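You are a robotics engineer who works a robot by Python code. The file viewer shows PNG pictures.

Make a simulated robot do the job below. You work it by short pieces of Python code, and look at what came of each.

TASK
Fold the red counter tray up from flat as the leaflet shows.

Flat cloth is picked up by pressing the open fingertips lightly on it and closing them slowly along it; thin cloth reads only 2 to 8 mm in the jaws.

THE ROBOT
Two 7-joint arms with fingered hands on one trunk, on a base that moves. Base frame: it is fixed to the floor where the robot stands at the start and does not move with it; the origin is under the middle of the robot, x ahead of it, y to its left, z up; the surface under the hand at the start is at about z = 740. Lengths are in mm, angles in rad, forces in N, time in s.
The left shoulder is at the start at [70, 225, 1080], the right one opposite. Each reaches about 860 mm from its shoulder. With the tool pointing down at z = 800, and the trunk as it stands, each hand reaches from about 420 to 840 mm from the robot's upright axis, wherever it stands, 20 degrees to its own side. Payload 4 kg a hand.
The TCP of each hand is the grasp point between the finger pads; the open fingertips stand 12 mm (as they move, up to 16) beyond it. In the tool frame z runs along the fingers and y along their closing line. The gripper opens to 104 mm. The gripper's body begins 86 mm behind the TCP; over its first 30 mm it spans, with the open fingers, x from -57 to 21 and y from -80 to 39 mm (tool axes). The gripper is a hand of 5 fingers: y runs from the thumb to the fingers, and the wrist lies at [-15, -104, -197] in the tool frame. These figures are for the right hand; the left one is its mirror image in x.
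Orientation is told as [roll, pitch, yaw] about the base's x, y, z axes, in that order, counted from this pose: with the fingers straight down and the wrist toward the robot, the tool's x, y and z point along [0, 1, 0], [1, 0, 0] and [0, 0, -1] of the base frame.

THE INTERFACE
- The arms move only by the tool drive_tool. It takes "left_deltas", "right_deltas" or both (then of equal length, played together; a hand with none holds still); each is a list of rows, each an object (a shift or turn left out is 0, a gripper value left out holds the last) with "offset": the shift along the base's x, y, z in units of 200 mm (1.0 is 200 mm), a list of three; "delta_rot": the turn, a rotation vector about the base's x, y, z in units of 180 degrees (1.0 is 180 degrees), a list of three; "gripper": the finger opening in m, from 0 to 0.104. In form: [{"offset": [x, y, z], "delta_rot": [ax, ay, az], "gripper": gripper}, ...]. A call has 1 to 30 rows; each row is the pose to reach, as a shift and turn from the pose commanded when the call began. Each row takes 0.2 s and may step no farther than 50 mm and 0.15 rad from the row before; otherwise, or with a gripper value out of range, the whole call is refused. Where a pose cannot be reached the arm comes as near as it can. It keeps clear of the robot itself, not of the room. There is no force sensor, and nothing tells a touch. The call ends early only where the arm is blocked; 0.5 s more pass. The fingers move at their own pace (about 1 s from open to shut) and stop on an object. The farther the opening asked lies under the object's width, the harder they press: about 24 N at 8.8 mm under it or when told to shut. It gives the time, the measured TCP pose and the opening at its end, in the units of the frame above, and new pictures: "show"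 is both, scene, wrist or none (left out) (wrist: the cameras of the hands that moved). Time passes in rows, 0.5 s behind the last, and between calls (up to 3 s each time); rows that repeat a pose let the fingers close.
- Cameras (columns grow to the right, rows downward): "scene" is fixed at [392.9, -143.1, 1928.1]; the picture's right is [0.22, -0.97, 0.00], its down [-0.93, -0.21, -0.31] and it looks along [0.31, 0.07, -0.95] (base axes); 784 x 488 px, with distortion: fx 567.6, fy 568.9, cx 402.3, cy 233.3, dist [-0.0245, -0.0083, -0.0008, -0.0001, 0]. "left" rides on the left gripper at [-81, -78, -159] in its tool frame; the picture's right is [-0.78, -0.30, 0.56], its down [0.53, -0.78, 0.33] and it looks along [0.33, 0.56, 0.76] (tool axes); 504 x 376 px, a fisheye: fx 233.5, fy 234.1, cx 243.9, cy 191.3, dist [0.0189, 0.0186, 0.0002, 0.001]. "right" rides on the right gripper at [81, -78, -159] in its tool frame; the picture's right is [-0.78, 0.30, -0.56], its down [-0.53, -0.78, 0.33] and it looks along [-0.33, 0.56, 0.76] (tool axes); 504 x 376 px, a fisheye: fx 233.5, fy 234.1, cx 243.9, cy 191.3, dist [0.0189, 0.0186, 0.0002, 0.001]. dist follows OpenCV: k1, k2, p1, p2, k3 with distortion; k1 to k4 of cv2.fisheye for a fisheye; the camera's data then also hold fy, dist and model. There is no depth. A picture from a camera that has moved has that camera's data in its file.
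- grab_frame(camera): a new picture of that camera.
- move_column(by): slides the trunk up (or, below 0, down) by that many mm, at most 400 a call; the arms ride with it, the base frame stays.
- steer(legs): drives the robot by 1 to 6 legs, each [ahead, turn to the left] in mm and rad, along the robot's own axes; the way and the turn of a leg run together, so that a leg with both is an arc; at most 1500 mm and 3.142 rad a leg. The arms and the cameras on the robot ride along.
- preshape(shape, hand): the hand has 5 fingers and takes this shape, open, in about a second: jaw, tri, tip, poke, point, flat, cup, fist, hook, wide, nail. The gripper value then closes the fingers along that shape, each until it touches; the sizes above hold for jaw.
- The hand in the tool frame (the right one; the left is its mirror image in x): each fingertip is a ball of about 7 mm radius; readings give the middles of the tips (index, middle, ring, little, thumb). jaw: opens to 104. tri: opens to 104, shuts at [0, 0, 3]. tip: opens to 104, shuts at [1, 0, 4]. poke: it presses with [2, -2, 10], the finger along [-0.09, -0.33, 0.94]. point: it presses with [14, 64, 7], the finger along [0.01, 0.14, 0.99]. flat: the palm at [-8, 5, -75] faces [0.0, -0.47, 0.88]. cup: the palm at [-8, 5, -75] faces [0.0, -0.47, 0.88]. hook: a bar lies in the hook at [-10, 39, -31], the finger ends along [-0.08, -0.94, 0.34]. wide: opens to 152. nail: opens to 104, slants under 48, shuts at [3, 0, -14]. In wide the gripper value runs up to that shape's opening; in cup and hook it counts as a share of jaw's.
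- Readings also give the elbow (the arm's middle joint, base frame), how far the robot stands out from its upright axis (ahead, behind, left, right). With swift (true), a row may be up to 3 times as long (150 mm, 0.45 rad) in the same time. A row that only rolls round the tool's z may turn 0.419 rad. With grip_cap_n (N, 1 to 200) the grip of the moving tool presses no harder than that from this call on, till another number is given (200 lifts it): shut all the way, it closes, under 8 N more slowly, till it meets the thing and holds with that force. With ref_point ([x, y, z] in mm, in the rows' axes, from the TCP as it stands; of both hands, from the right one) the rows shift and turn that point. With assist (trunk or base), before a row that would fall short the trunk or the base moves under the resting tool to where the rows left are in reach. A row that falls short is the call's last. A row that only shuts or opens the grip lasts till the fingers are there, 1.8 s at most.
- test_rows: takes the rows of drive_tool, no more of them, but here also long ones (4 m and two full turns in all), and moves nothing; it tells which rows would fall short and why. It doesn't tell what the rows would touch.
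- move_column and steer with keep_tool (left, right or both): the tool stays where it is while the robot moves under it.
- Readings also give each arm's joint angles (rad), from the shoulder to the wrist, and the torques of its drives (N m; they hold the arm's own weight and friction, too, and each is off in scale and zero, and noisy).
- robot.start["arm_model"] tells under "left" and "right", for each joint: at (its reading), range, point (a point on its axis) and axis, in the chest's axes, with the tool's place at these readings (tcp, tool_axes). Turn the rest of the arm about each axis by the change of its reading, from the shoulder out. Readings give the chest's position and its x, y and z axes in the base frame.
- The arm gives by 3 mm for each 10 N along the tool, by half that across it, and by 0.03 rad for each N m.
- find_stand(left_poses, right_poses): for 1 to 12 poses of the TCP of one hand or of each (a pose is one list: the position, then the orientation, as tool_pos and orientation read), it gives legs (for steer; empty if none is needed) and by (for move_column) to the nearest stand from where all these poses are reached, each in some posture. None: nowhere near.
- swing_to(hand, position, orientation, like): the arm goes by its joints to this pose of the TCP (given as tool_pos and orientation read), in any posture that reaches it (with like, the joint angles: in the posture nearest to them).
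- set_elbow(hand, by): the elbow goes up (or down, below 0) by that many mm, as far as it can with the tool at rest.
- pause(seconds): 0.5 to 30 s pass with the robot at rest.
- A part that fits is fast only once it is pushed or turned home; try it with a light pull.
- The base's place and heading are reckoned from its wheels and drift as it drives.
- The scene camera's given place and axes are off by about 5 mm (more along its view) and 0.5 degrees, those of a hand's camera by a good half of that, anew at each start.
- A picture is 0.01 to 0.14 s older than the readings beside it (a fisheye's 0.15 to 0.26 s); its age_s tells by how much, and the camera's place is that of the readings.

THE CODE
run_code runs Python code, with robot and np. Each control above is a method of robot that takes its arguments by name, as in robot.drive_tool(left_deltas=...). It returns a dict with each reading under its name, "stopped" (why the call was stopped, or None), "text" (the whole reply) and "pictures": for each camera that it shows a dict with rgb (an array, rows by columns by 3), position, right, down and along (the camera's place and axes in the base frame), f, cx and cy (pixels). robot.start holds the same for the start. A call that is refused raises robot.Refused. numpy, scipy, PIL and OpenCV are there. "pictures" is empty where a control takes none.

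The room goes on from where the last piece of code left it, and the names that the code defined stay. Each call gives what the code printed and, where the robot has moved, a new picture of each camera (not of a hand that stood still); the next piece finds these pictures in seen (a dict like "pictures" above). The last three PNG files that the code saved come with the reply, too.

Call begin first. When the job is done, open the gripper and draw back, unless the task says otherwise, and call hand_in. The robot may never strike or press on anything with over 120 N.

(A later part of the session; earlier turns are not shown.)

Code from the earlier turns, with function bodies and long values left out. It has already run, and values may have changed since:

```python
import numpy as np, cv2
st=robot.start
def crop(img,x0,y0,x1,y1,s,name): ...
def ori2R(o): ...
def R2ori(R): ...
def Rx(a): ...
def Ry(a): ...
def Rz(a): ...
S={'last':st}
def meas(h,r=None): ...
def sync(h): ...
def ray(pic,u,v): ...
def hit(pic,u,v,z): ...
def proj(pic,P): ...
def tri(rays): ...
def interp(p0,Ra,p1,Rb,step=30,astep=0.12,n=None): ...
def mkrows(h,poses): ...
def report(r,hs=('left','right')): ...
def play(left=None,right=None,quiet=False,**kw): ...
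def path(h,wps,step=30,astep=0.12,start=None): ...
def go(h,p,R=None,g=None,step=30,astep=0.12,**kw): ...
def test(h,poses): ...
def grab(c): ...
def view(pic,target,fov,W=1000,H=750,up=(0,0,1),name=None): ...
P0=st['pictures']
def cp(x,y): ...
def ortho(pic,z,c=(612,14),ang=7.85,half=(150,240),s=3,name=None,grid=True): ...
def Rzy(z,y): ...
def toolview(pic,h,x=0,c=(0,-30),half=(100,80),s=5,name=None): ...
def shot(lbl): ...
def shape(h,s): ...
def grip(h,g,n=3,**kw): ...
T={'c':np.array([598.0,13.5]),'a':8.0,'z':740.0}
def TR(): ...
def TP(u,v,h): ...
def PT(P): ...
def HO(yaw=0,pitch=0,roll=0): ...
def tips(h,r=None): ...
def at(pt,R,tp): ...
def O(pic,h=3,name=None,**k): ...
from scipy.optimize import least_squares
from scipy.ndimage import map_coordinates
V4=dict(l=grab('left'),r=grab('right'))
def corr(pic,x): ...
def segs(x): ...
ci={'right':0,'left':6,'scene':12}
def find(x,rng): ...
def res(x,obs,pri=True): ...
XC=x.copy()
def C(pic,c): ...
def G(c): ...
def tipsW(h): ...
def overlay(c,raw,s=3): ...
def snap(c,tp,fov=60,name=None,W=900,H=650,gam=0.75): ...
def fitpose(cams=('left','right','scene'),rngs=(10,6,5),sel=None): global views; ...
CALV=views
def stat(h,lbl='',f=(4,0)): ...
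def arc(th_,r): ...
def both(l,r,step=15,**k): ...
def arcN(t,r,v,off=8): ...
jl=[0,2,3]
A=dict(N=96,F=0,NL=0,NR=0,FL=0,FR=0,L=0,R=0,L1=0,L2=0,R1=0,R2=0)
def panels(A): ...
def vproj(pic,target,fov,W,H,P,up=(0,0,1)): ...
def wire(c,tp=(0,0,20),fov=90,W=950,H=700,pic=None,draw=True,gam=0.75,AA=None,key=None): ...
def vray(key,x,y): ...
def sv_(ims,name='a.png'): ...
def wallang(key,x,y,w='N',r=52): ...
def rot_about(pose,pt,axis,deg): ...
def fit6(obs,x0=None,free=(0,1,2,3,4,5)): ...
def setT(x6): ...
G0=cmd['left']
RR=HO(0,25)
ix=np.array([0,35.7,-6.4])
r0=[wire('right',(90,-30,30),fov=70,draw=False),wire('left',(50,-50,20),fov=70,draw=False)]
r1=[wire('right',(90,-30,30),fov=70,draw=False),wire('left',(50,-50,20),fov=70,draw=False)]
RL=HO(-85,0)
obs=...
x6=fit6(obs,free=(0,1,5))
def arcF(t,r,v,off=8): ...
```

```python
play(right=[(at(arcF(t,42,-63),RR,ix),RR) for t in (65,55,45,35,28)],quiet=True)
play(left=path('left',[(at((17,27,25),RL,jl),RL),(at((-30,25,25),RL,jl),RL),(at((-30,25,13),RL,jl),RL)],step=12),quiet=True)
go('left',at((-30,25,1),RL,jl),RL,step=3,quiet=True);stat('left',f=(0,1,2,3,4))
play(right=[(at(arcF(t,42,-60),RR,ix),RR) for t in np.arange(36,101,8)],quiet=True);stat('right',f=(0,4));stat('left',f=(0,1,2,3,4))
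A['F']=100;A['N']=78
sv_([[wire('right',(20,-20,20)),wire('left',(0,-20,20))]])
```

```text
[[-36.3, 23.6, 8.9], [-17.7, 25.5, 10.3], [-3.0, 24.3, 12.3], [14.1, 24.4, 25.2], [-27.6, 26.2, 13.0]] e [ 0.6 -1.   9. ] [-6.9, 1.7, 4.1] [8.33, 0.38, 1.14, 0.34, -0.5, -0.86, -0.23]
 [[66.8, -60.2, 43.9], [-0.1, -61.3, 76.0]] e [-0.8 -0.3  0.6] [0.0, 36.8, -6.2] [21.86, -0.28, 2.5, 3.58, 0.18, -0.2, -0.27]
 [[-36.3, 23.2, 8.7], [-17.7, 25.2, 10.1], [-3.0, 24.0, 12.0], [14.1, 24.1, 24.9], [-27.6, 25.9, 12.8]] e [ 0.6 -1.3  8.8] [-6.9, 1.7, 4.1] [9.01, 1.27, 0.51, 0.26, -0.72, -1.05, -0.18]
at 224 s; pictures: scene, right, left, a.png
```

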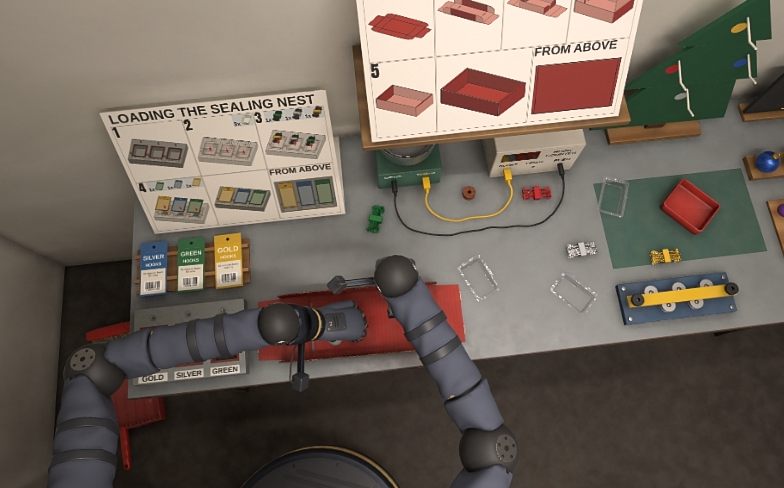

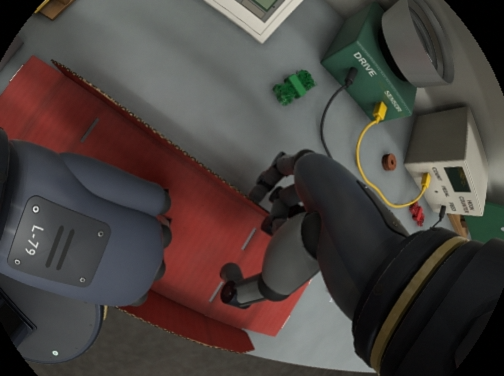

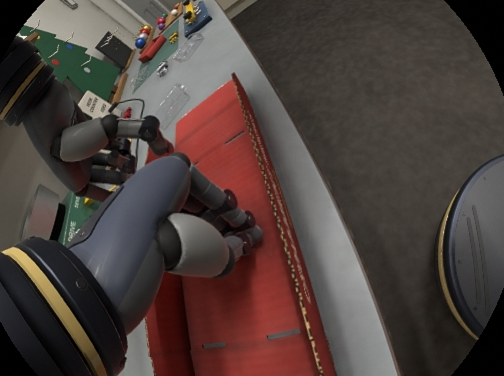

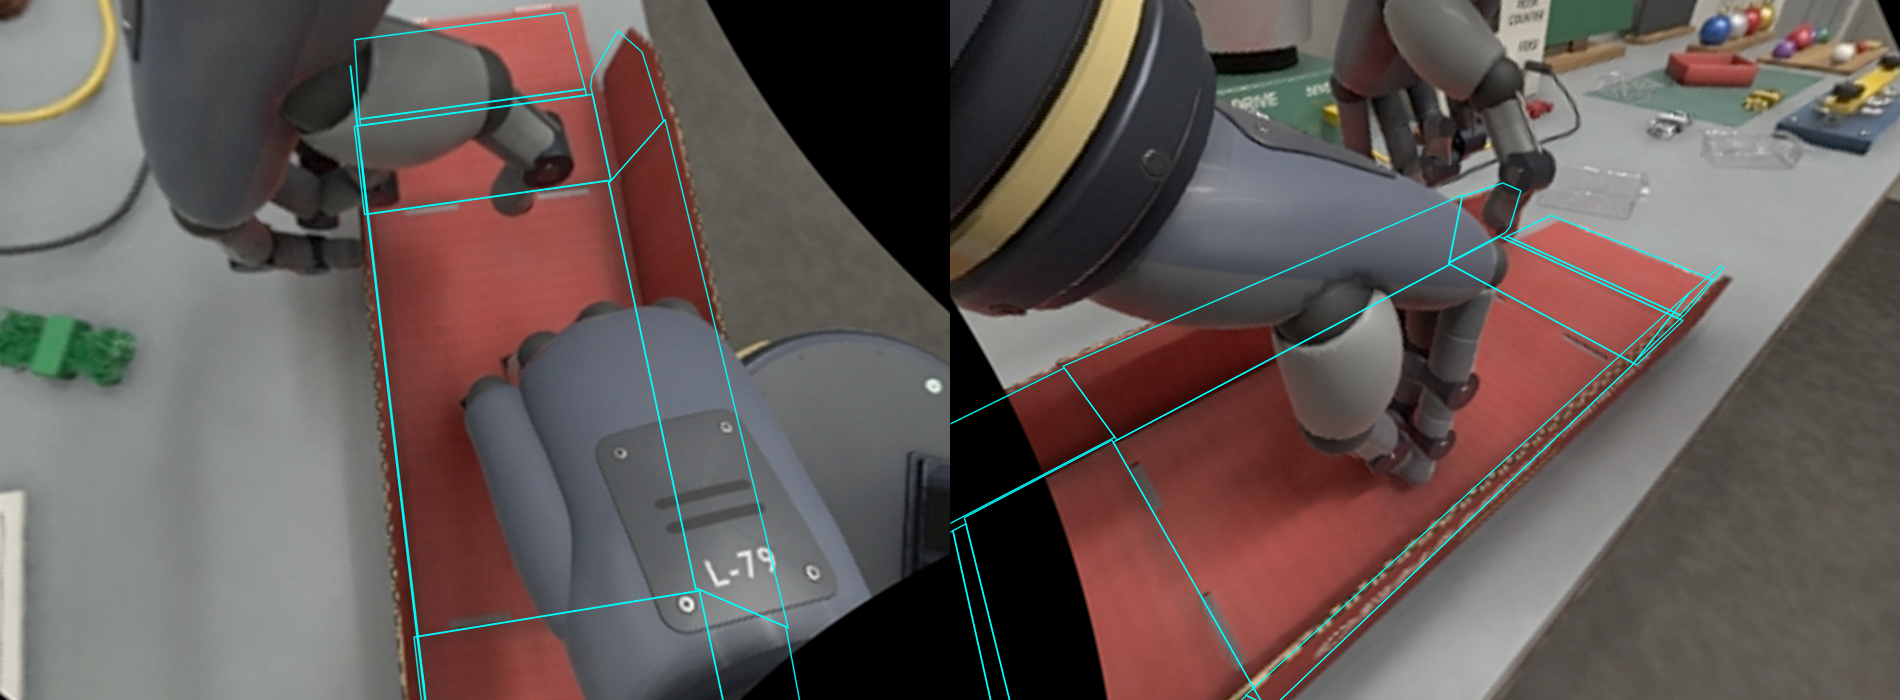

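```python
play(right=[(at(arcF(t,42,-60),RR,ix),RR) for t in (107,114,121,128,134,140,144)],quiet=True);stat('right',f=(0,4));stat('left',f=(0,1,2,3,4))
S['last']=robot.pause(seconds=1.5)
A['F']=140
r0=[wire('right',(20,-20,20)),wire('left',(0,-20,20))]
play(right=[(at(arcF(t,42,-60),RR,ix),RR) for t in (135,125,115,105,95,85,75,65)],quiet=True);stat('right',f=(0,4))
A['F']=92
sv_([r0,[wire('right',(20,-20,20)),wire('left',(0,-20,20))]])
```

```text
[[37.6, -59.3, 35.4], [-28.8, -60.5, 66.3]] e [0.4 0.5 2.6] [0.2, 35.9, -6.9] [18.42, 1.95, 1.84, 2.76, 0.37, -0.73, -0.22]
 [[-36.3, 23.2, 8.7], [-17.7, 25.2, 10.1], [-3.0, 24.0, 12.0], [14.1, 24.1, 24.9], [-27.6, 25.9, 12.8]] e [ 0.6 -1.3  8.8] [-6.9, 1.7, 4.1] [8.99, 1.59, 0.89, 0.09, -0.62, -1.1, -0.1]
 [[91.6, -59.9, 34.6], [26.0, -60.6, 66.2]] e [ 0.8  0.3 -1.3] [-0.2, 35.4, -6.3] [23.48, -0.36, 2.2, 2.95, -0.15, 0.58, -0.21]
at 230 s; pictures: scene, right, a.png
```

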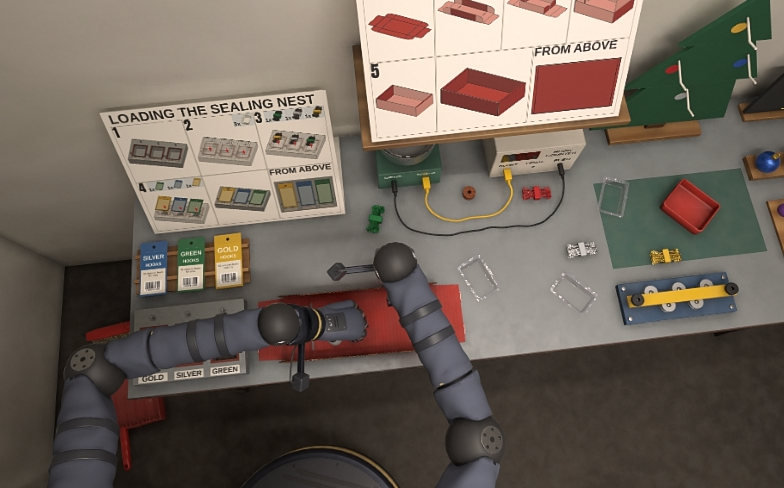

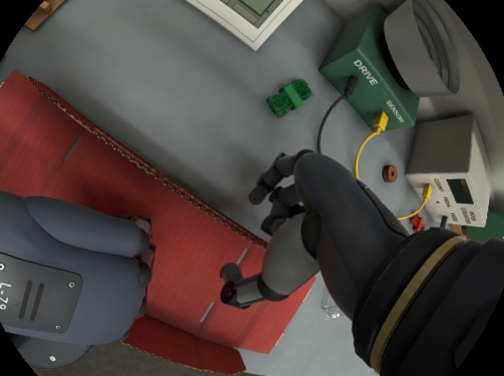

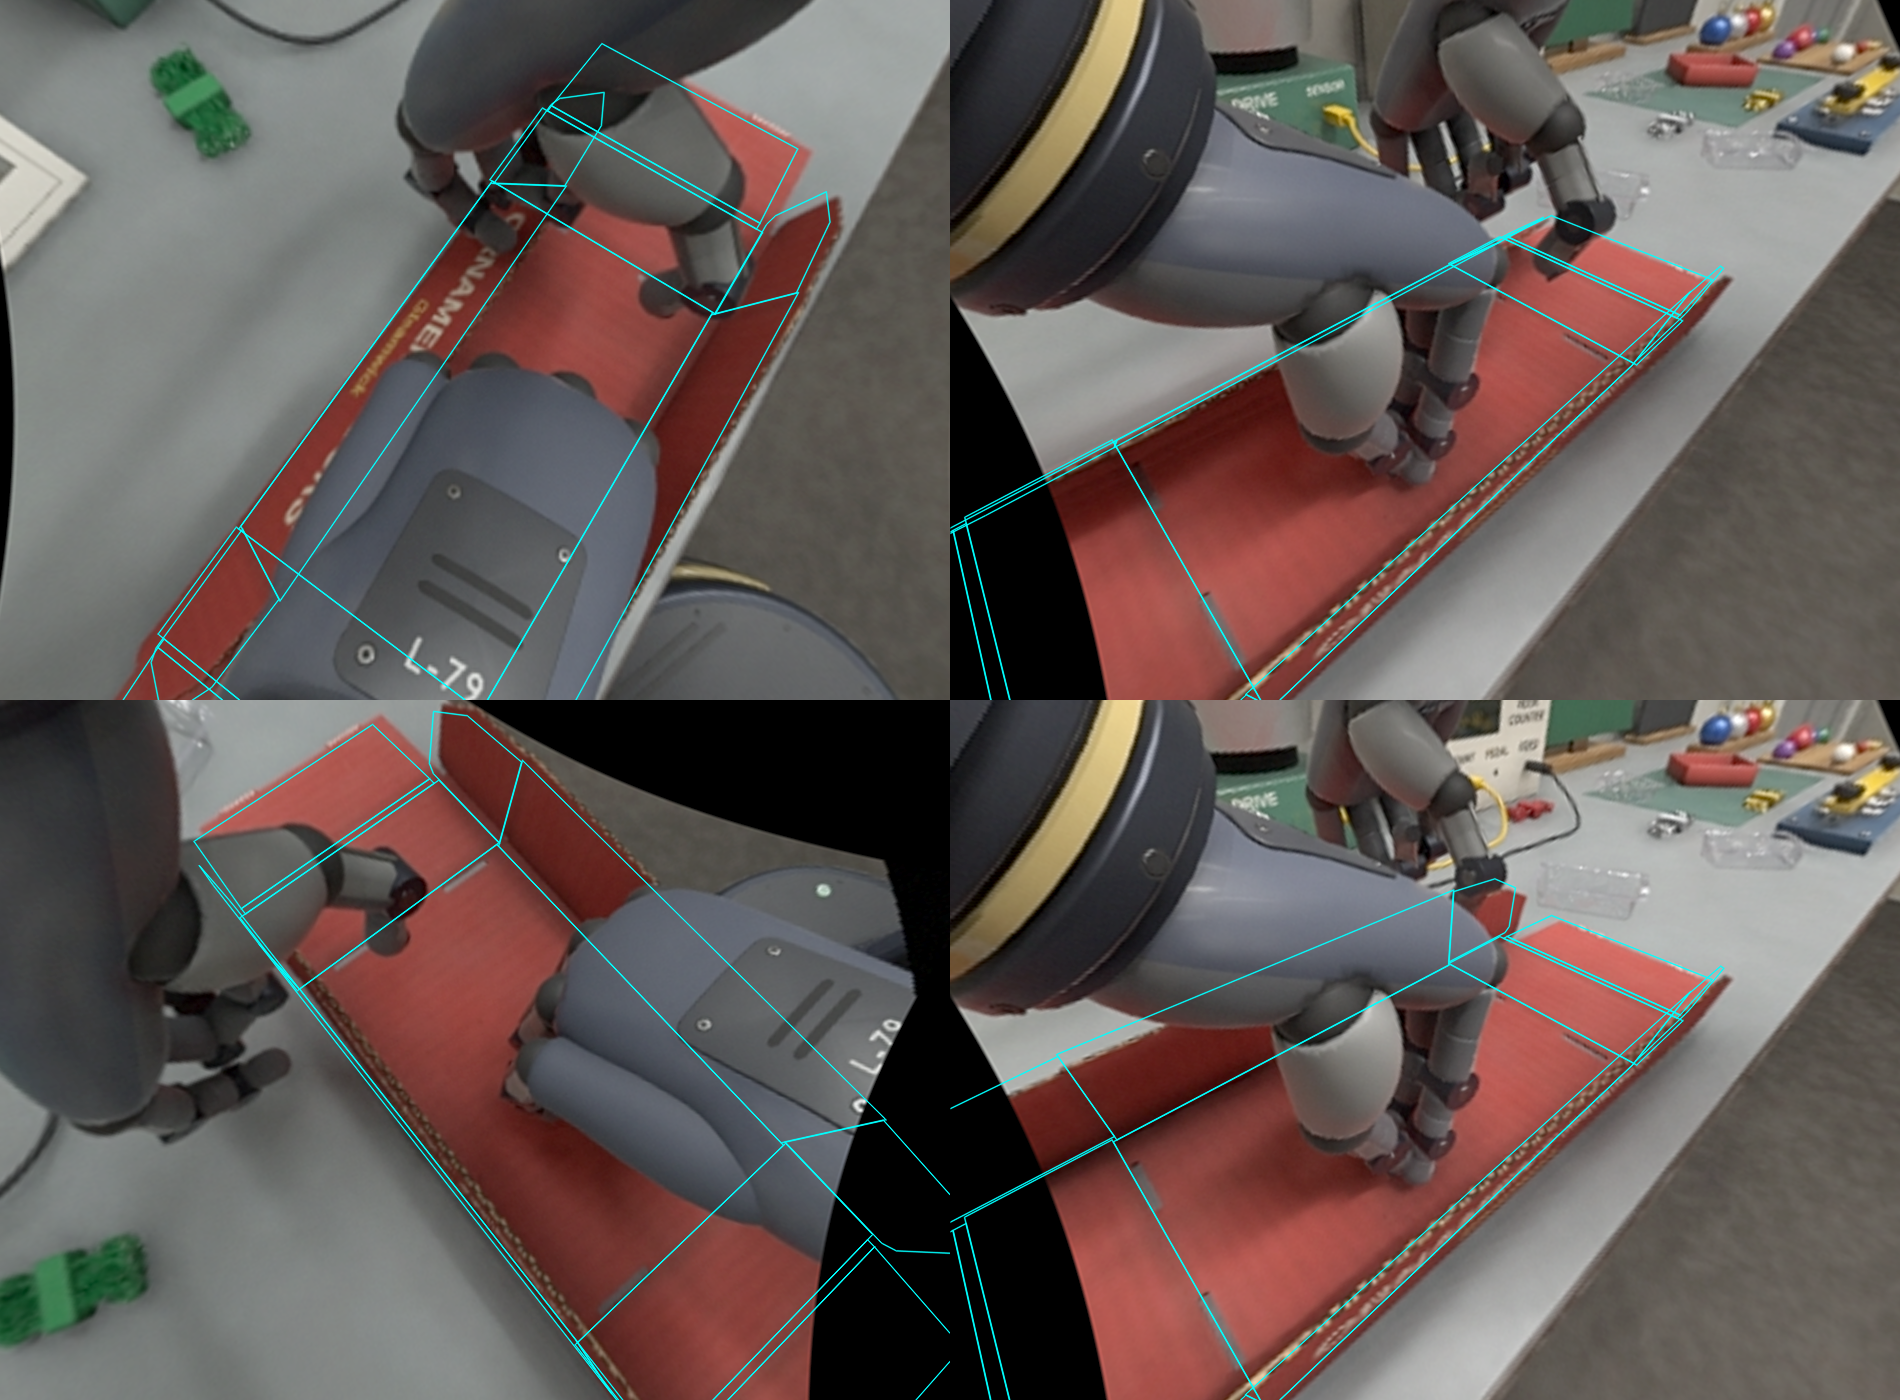

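```python
a0=wire('right',(66,20,40),fov=60,draw=False);b0=wire('left',(-66,20,40),fov=70,draw=False)
robot.pause(seconds=10)
a1=wire('right',(66,20,40),fov=60,draw=False);b1=wire('left',(-66,20,40),fov=70,draw=False)
robot.pause(seconds=20)
a2=wire('right',(66,20,40),fov=60,draw=False);b2=wire('left',(-66,20,40),fov=70,draw=False)
sv_([[np.dstack([a0[...,1],a1[...,1],a2[...,1]]),np.dstack([b0[...,1],b1[...,1],b2[...,1]])],[a2,b2]])
```

```text
at 260 s; pictures: scene, a.png
```

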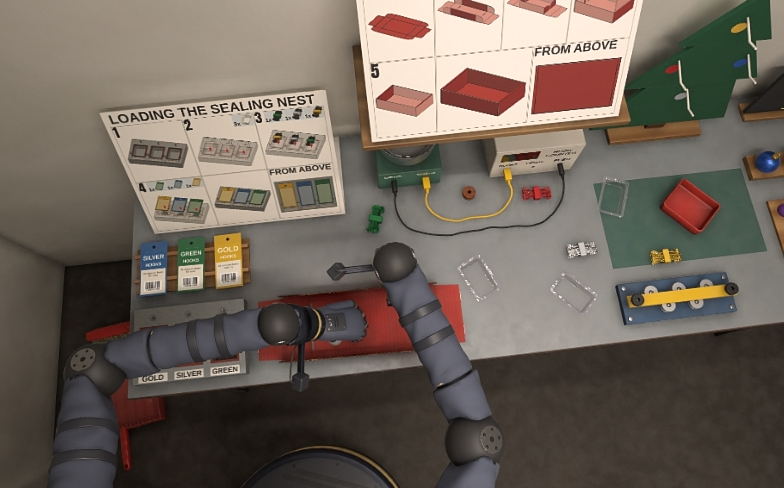

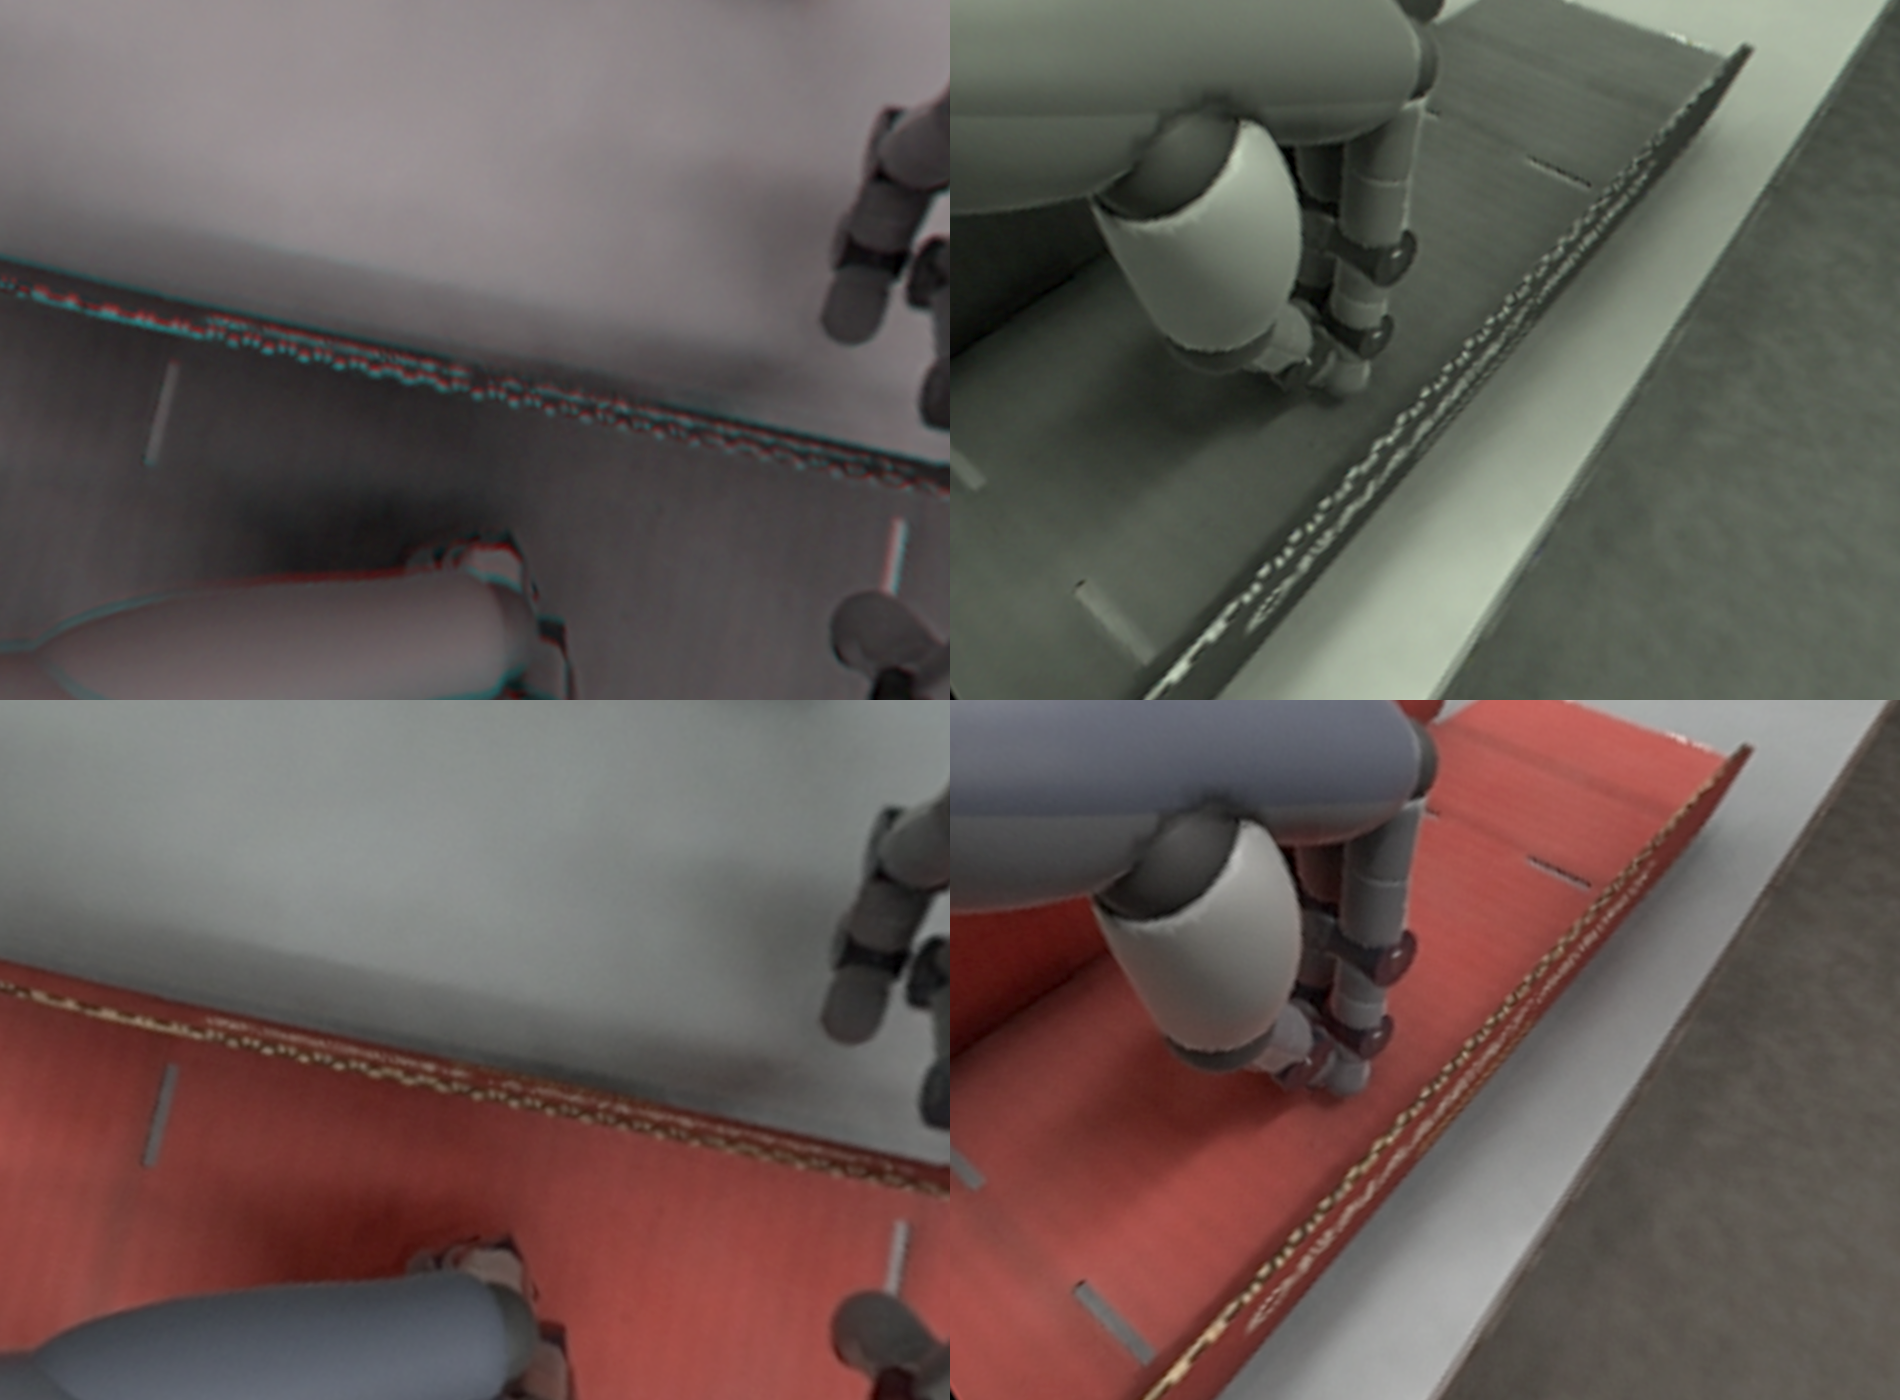

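```python
play(right=path('right',[(at((95,-65,90),RR,ix),RR)],step=15),quiet=True)
play(left=path('left',[(at((-30,25,25),RL,jl),RL),(at((-2,25,25),RL,jl),RL),(at((-2,25,13),RL,jl),RL)],step=12),quiet=True)
go('left',at((-2,25,2),RL,jl),RL,step=3,quiet=True);stat('left',f=(0,1,2,3,4))
RR=HO(0,-30);th=[1.3,-30.2,-15.0]
play(right=path('right',[(TP(30,-85,115),HO(0,0),45),(at((-105,-70,80),RR,th),RR,45),(at(arcN(60,42,-65),RR,th),RR)],step=18));stat('right')
A['N']=78;A['F']=96
sv_([[wire('right',(0,20,20)),wire('left',(0,-20,20))]])
```

```text
[[-9.6, 22.8, 9.0], [9.5, 24.9, 10.6], [24.2, 23.7, 12.6], [41.3, 23.8, 25.5], [-0.4, 25.6, 13.3]] e [-0.2 -1.7  8.3] [-7.4, 1.8, 4.3] [9.33, 0.42, 1.62, 1.02, -0.26, -0.75, -0.18]
right pos [ 523.5 -100.1  774.8] err [ 0.3  0.4 -0.7] aerr [ 0.1  0.1 -0.1] open 45.3 q [0.531, 0.798, -1.031, 2.145, -0.094, -0.904, 1.079] elb [201.6, -449.4, 873.8]
 [[-94.1, -64.7, 32.4], [-41.4, -64.9, 61.2]] e [ 0.4  0.3 -0.7] [1.2, -30.8, -15.0] [11.41, 5.5, 3.05, 5.48, -0.87, 0.91, -0.09]
at 267 s; pictures: scene, right, left, a.png
```

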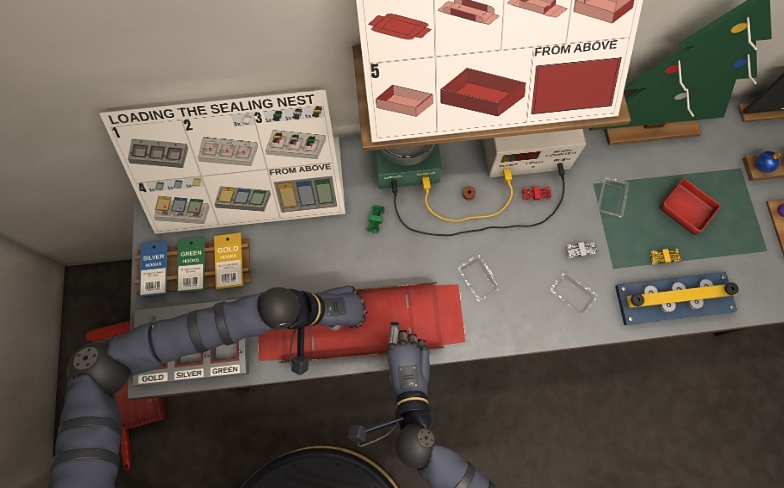

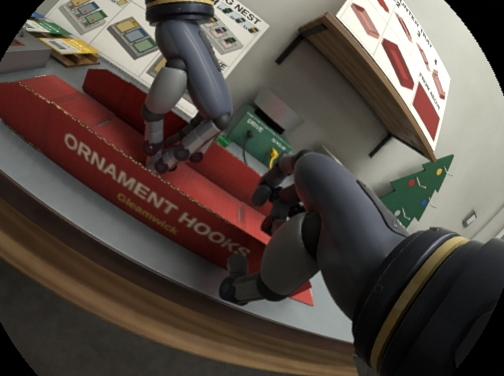

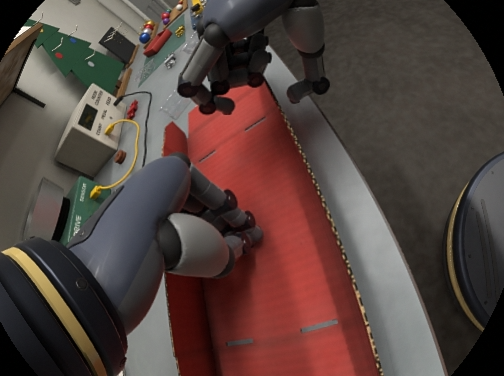

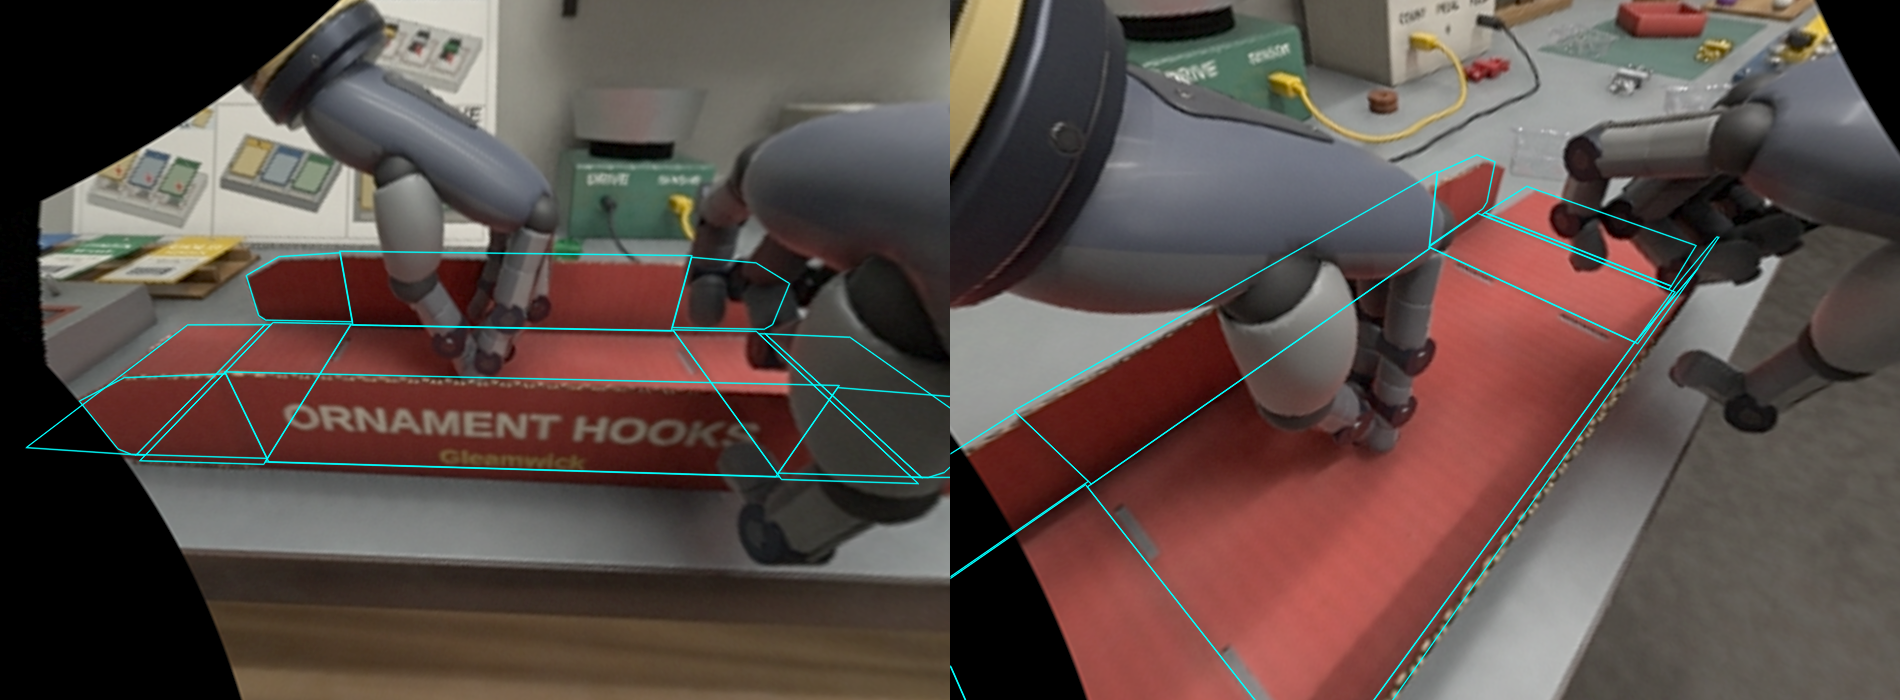

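```python
from scipy.ndimage import gaussian_filter
def slotfit(cams=('left','right'),rng=10,arng=4,apply=True,pics=None):
    s=2;maps=[]
    for c in cams:
        p=pics[c] if pics else G(c)
        im=ortho(p,T['z']+1.2,c=T['c'],ang=T['a'],half=(100,150),s=s,grid=False).astype(float)
        f=np.clip((im[...,1]+5)/(im[...,0]+5),0,0.9);f[im.sum(2)<20]=0.9
        f=cv2.blur(f,(3*s,24*s))
        side=np.maximum(np.roll(f,6*s,1),np.roll(f,-6*s,1));end=np.maximum(np.roll(f,26*s,0),np.roll(f,-26*s,0))
        m=np.clip(f-np.maximum(side,end*0.5+side*0.5),0,None)*(side<0.6);maps.append((m,PT(p['position'])))
    SL=np.array([(a*35,b*101.5) for a in(1,-1) for b in(1,-1)])
    best=None;du,dv=np.meshgrid(np.arange(-rng,rng+.1,.5),np.arange(-rng,rng+.1,.5),indexing='ij')
    for da in np.arange(-arng,arng+.01,.25):
        q=SL@Rz(da)[:2,:2].T;per=[]
        for m,cp_ in maps:
            for u,v in q: per.append(map_coordinates(m,[200-(u+du)*s,300-(v+dv)*s],order=1))
        sc=np.sum(per,0);k=np.unravel_index(sc.argmax(),sc.shape)
        if best is None or sc[k]>best[0]: best=(sc[k],du[k],dv[k],da,[round(float(a[k]),2) for a in per])
    print('slotfit',best[1:])
    if apply: setT([best[1],best[2],0,0,0,best[3]])
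slotfit(cams=('left',))
play(right=[(at(arcN(t,42,-65),RR,th),RR) for t in np.arange(68,125,8)],quiet=True);stat('right')
play(right=[(at(arcN(t,42,-65),RR,th),RR) for t in (115,105,95,85,75,65)],quiet=True)
A['N']=88
sv_([[wire('right',(0,20,20)),wire('left',(0,-20,20))]])
```

```text
slotfit (np.float64(-3.5), np.float64(2.0), np.float64(-1.5), [0.41, 0.05, 0.35, 0.16])
{'c': array([553.80281172, -17.12106124]), 'a': np.float64(18.11376699634768), 'z': 740.0}
 [[-50.5, -66.5, 40.7], [2.5, -64.8, 70.5]] e [-0.5 -1.   1.7] [0.7, -31.6, -14.3] [13.84, 3.53, 2.91, 5.51, -0.78, 1.18, -0.19]
at 271 s; pictures: scene, right, a.png
```

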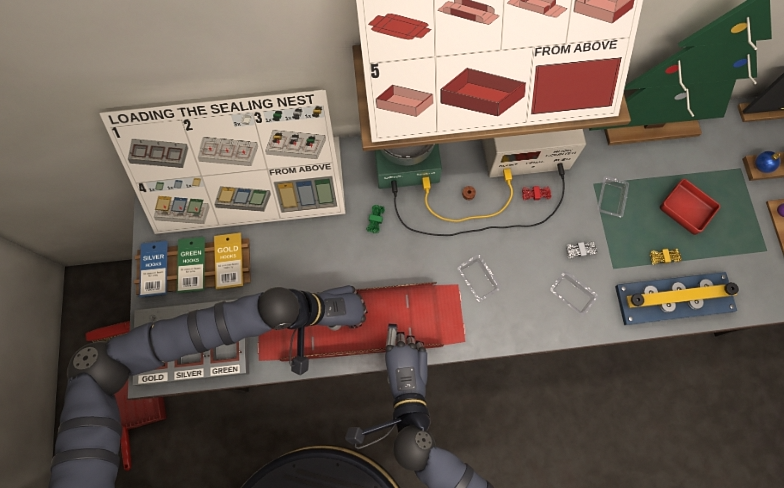

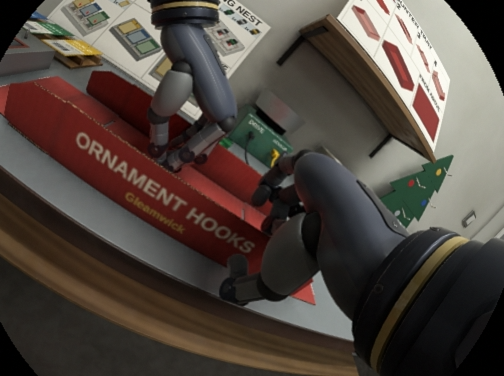

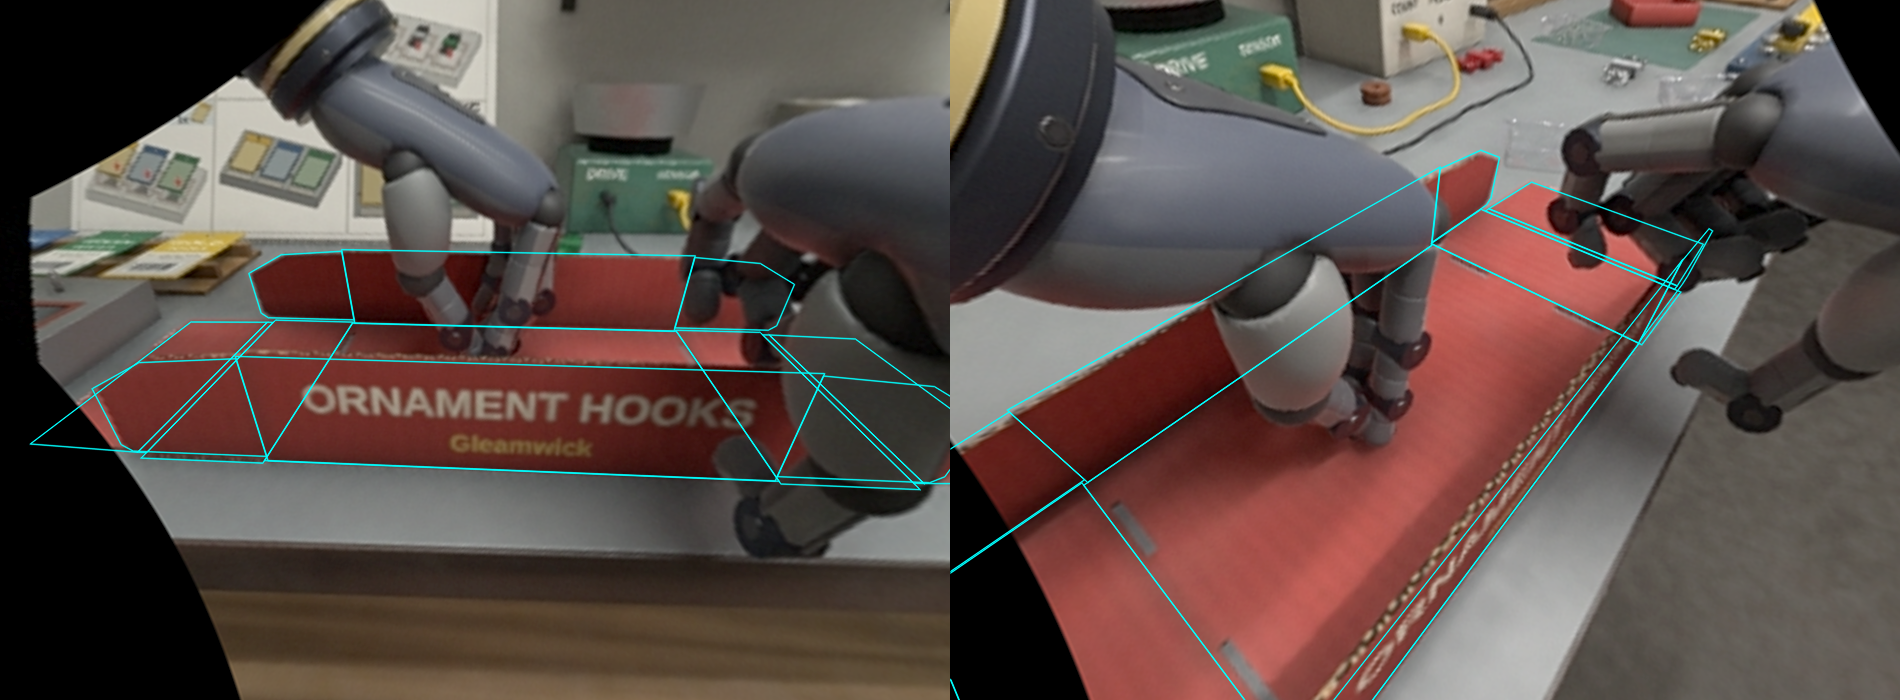

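```python
A['N']=93
play(right=path('right',[(at((-105,-70,85),RR,th),RR),(TP(-50,-130,130),HO(45,10))],step=18),quiet=True)
shape('right','point');S['last']=robot.pause(seconds=0.7);print(S['last']['right_fingertips'])
pt=np.array(S['last']['right_fingertips'][0]);RR=HO(50,15)
ps=path('right',[(at((-30,-70,95),RR,pt),RR),(at((-30,-70,42),RR,pt),RR)],step=15)
test('right',ps[-1:]+[(at((75,-150,32),RR,pt),RR),(at((-75,-150,32),RR,pt),RR)])
play(right=ps);print(tips('right').round(1))
slotfit()
sv_([[wire('right',(0,-50,20)),wire('left',(0,-20,20))]])
```

```text
[[13.9, 63.1, -0.1], [-8.7, -7.4, -57.3], [-24.9, -8.7, -62.5], [-37.4, -9.0, -67.4], [16.4, 31.3, -27.1]]
every row is in reach
right fingertips at the last pose, as now bent (base frame): [[529.0, -183.0, 773.0], [531.0, -241.0, 846.0], [546.0, -247.0, 852.0], [557.0, -251.0, 856.0], [518.0, -204.0, 807.0]]
right pos [ 537.3 -153.2  798. ] err [ 0.1  1.5 -0.2] aerr [ 0.1 -0.  -0.2] open 0.0 q [1.206, 0.714, -1.255, 1.628, 1.428, -1.292, -0.34] elb [315.5, -429.2, 991.6]
[[ -29.3  -68.6   41.9]
 [ -46.5 -124.   115.3]
 [ -34.  -134.4  120.6]
 [ -23.8 -141.7  125.4]
 [ -46.5  -85.2   76.1]]
slotfit (np.float64(-1.0), np.float64(-0.5), np.float64(0.0), [0.42, 0.02, 0.35, 0.06, 0.0, 0.04, 0.0, 0.0])
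{'c': array([553.00782307, -17.90718657]), 'a': np.float64(18.11376699634768), 'z': 740.0}
at 277 s; pictures: scene, right, a.png
```

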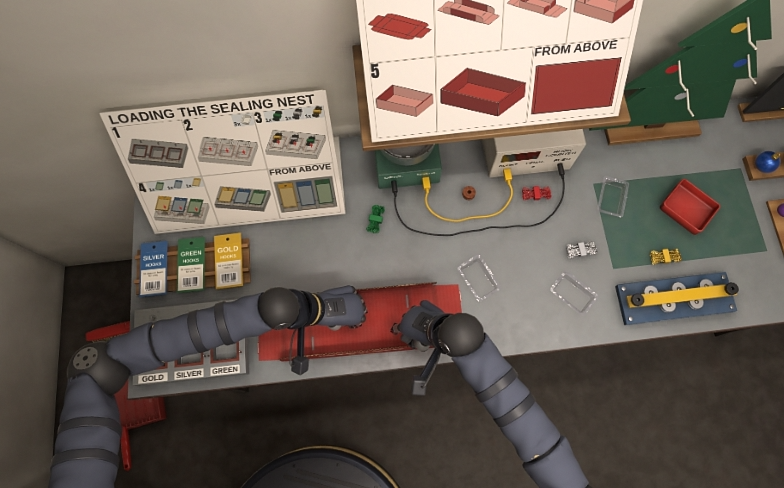

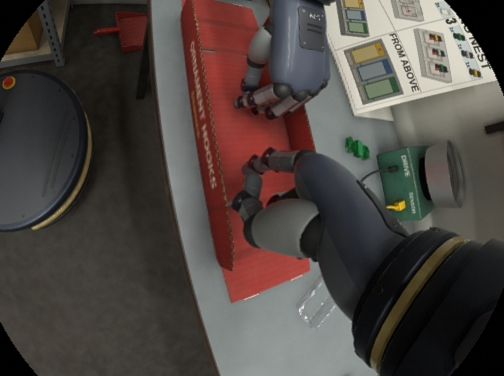

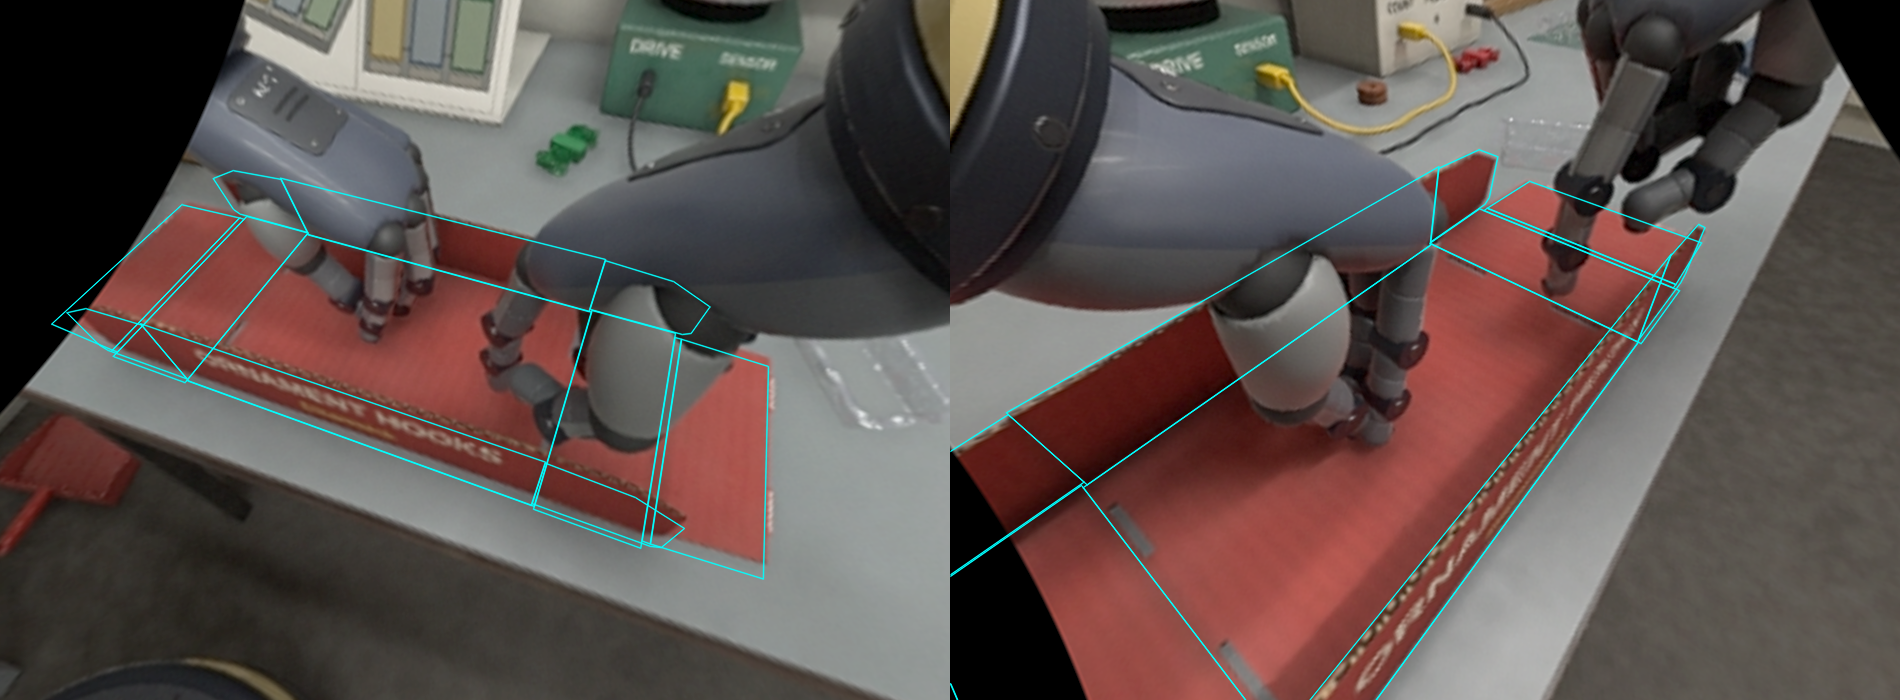

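```python
def zoomtip(pic,P,s=10,w=22):
    q=proj(pic,P)[0];x0=int(q[0])-w;y0=int(q[1])-w
    im=cv2.resize(np.asarray(pic['rgb']).astype(np.uint8)[y0:y0+2*w,x0:x0+2*w],None,fx=s,fy=s,interpolation=cv2.INTER_CUBIC)
    im=(255*(im/255.)**0.55).astype(np.uint8)
    rad=6.7/np.linalg.norm(P-pic['position'])*pic['f']*s
    c=(int((q[0]-x0+.5)*s),int((q[1]-y0+.5)*s));cv2.circle(im,c,int(rad),(0,255,0),1);cv2.drawMarker(im,c,(0,255,0),cv2.MARKER_CROSS,6,1)
    return im
TIPS=[];row=[]
for h in('right','left'):
    P,R=meas(h,st);r_=[]
    for i in(0,4):
        W_=P+R@np.array(st[h+'_fingertips'][i]);TIPS.append((h,P0[h],W_));r_.append(zoomtip(P0[h],W_))
    pic=V4[h[0]]
    Mt=R.T@np.stack([P0[h][k] for k in('right','down','along')],1);ct=R.T@(P0[h]['position']-P)
    M=np.stack([pic[k] for k in('right','down','along')],1)
    for t in ([(1.1,29.5,-14.4),(1.3,-30.2,-15.4)] if h=='right' else [(-1.9,-0.5,3.0),(-6.3,-2.9,-40.8)]):
        W_=pic['position']+M@Mt.T@(np.array(t)-ct);TIPS.append((h,pic,W_));r_.append(zoomtip(pic,W_))
    row.append(r_)
sv_(row)
```

```text
at 277 s; pictures: a.png
```

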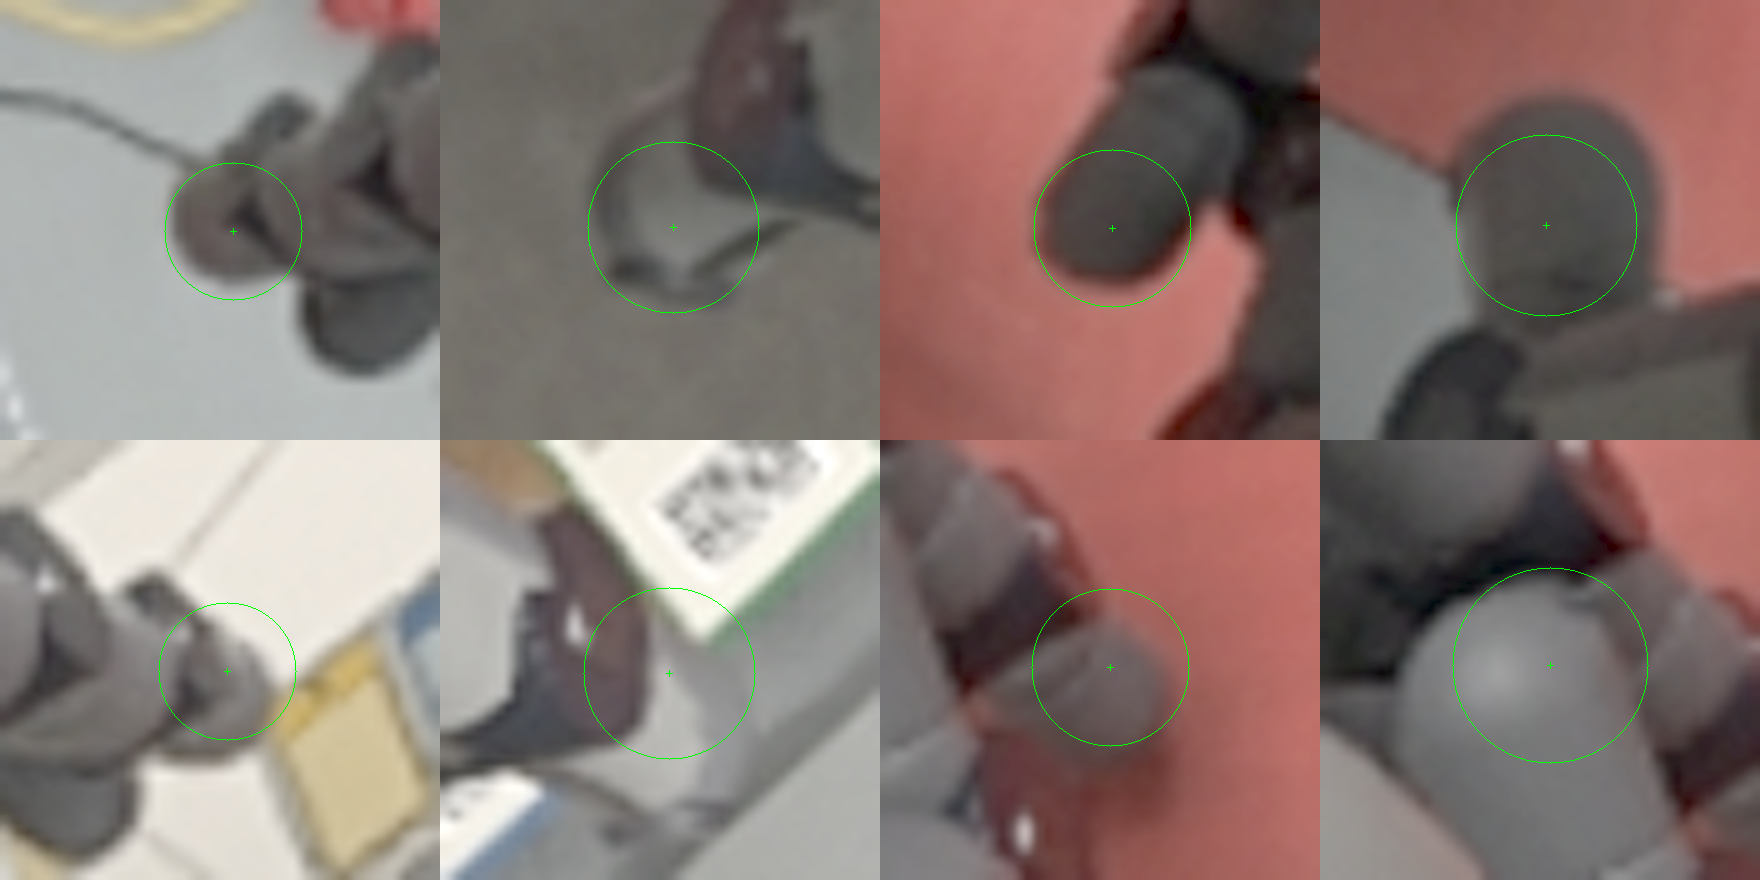

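```python
offs=[(0.3,-1.3),(0,-1.3),(0.5,-1.6),(1.0,-2.9),(-2.2,2.8),(-1.0,5.0),(-1.4,2.3),(-3.8,3.5)]
tipobs=[(h,pic,W_,proj(pic,W_)[0]+o) for (h,pic,W_),o in zip(TIPS,offs)]
views=CALV;x=XC.copy();obs=find(x,6);nv=len(views)
def res2(z):
    global views
    x=z[:29];pv=z[29:].reshape(nv,6)
    views=[(c,corr(p,d)) for (c,p),d in zip(CALV,pv)]
    out=res(x,obs);views=CALV
    t=[(proj(corr(pic,x[ci[h]:ci[h]+6]),W_)[0]-q)/0.3 for h,pic,W_,q in tipobs]
    sg=np.array([[.7]*3+[.1]*3 if c!='scene' else [.01]*6 for c,_ in CALV])
    return np.r_[out,np.concatenate(t),(pv/sg).ravel()]
s=least_squares(res2,np.r_[x,np.zeros(nv*6)],loss='soft_l1')
z=s.x;print(z[:18].reshape(3,6).round(2),z[18:29].round(1));print(z[29:].reshape(nv,6).round(2))
print([((proj(corr(pic,z[ci[h]:ci[h]+6]),W_)[0]-q)).round(1).tolist() for h,pic,W_,q in tipobs])
XC_old=XC.copy();XC=z[:29].copy()
slotfit()
sv_([[wire('right',(0,-50,20)),wire('left',(0,-20,20))]])
```

```text
[[ 0.17  0.97 -3.58 -0.02 -0.14  0.33]
 [ 1.73 -1.16  4.49  0.21  0.02 -0.11]
 [-0.74  2.02  6.74 -0.46 -0.16 -0.42]] [599.9  14.    8.2 741.8 117.6 164.6 212.2  63.2  61.4 110.1 101.6]
[[-0.17  0.31 -0.01 -0.07 -0.02 -0.03]
 [ 0.68 -0.57  0.43  0.02  0.01 -0.1 ]
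 [-0.    0.    0.   -0.   -0.   -0.  ]
 [ 2.31 -0.04 -0.97 -0.01  0.08  0.07]
 [-0.1  -0.48  0.57  0.05  0.   -0.03]
 [ 0.08 -0.75 -0.34  0.11 -0.    0.04]
 [ 0.54  0.29  0.3  -0.02  0.05  0.03]
 [-0.15 -0.66 -0.49  0.05 -0.02 -0.02]
 [ 0.42 -0.2  -1.5   0.    0.   -0.04]]
[[-0.1, 0.4], [1.5, -1.9], [-0.3, 0.1], [-0.1, 0.1], [0.2, -1.0], [-0.9, 0.1], [-0.7, 1.0], [0.5, -0.1]]
slotfit (np.float64(4.0), np.float64(1.5), np.float64(0.75), [0.41, 0.0, 0.33, 0.0, 0.0, 0.0, 0.02, 0.0])
{'c': array([556.34323007, -15.23790575]), 'a': np.float64(18.86376699634768), 'z': 740.0}
at 277 s; pictures: a.png
```

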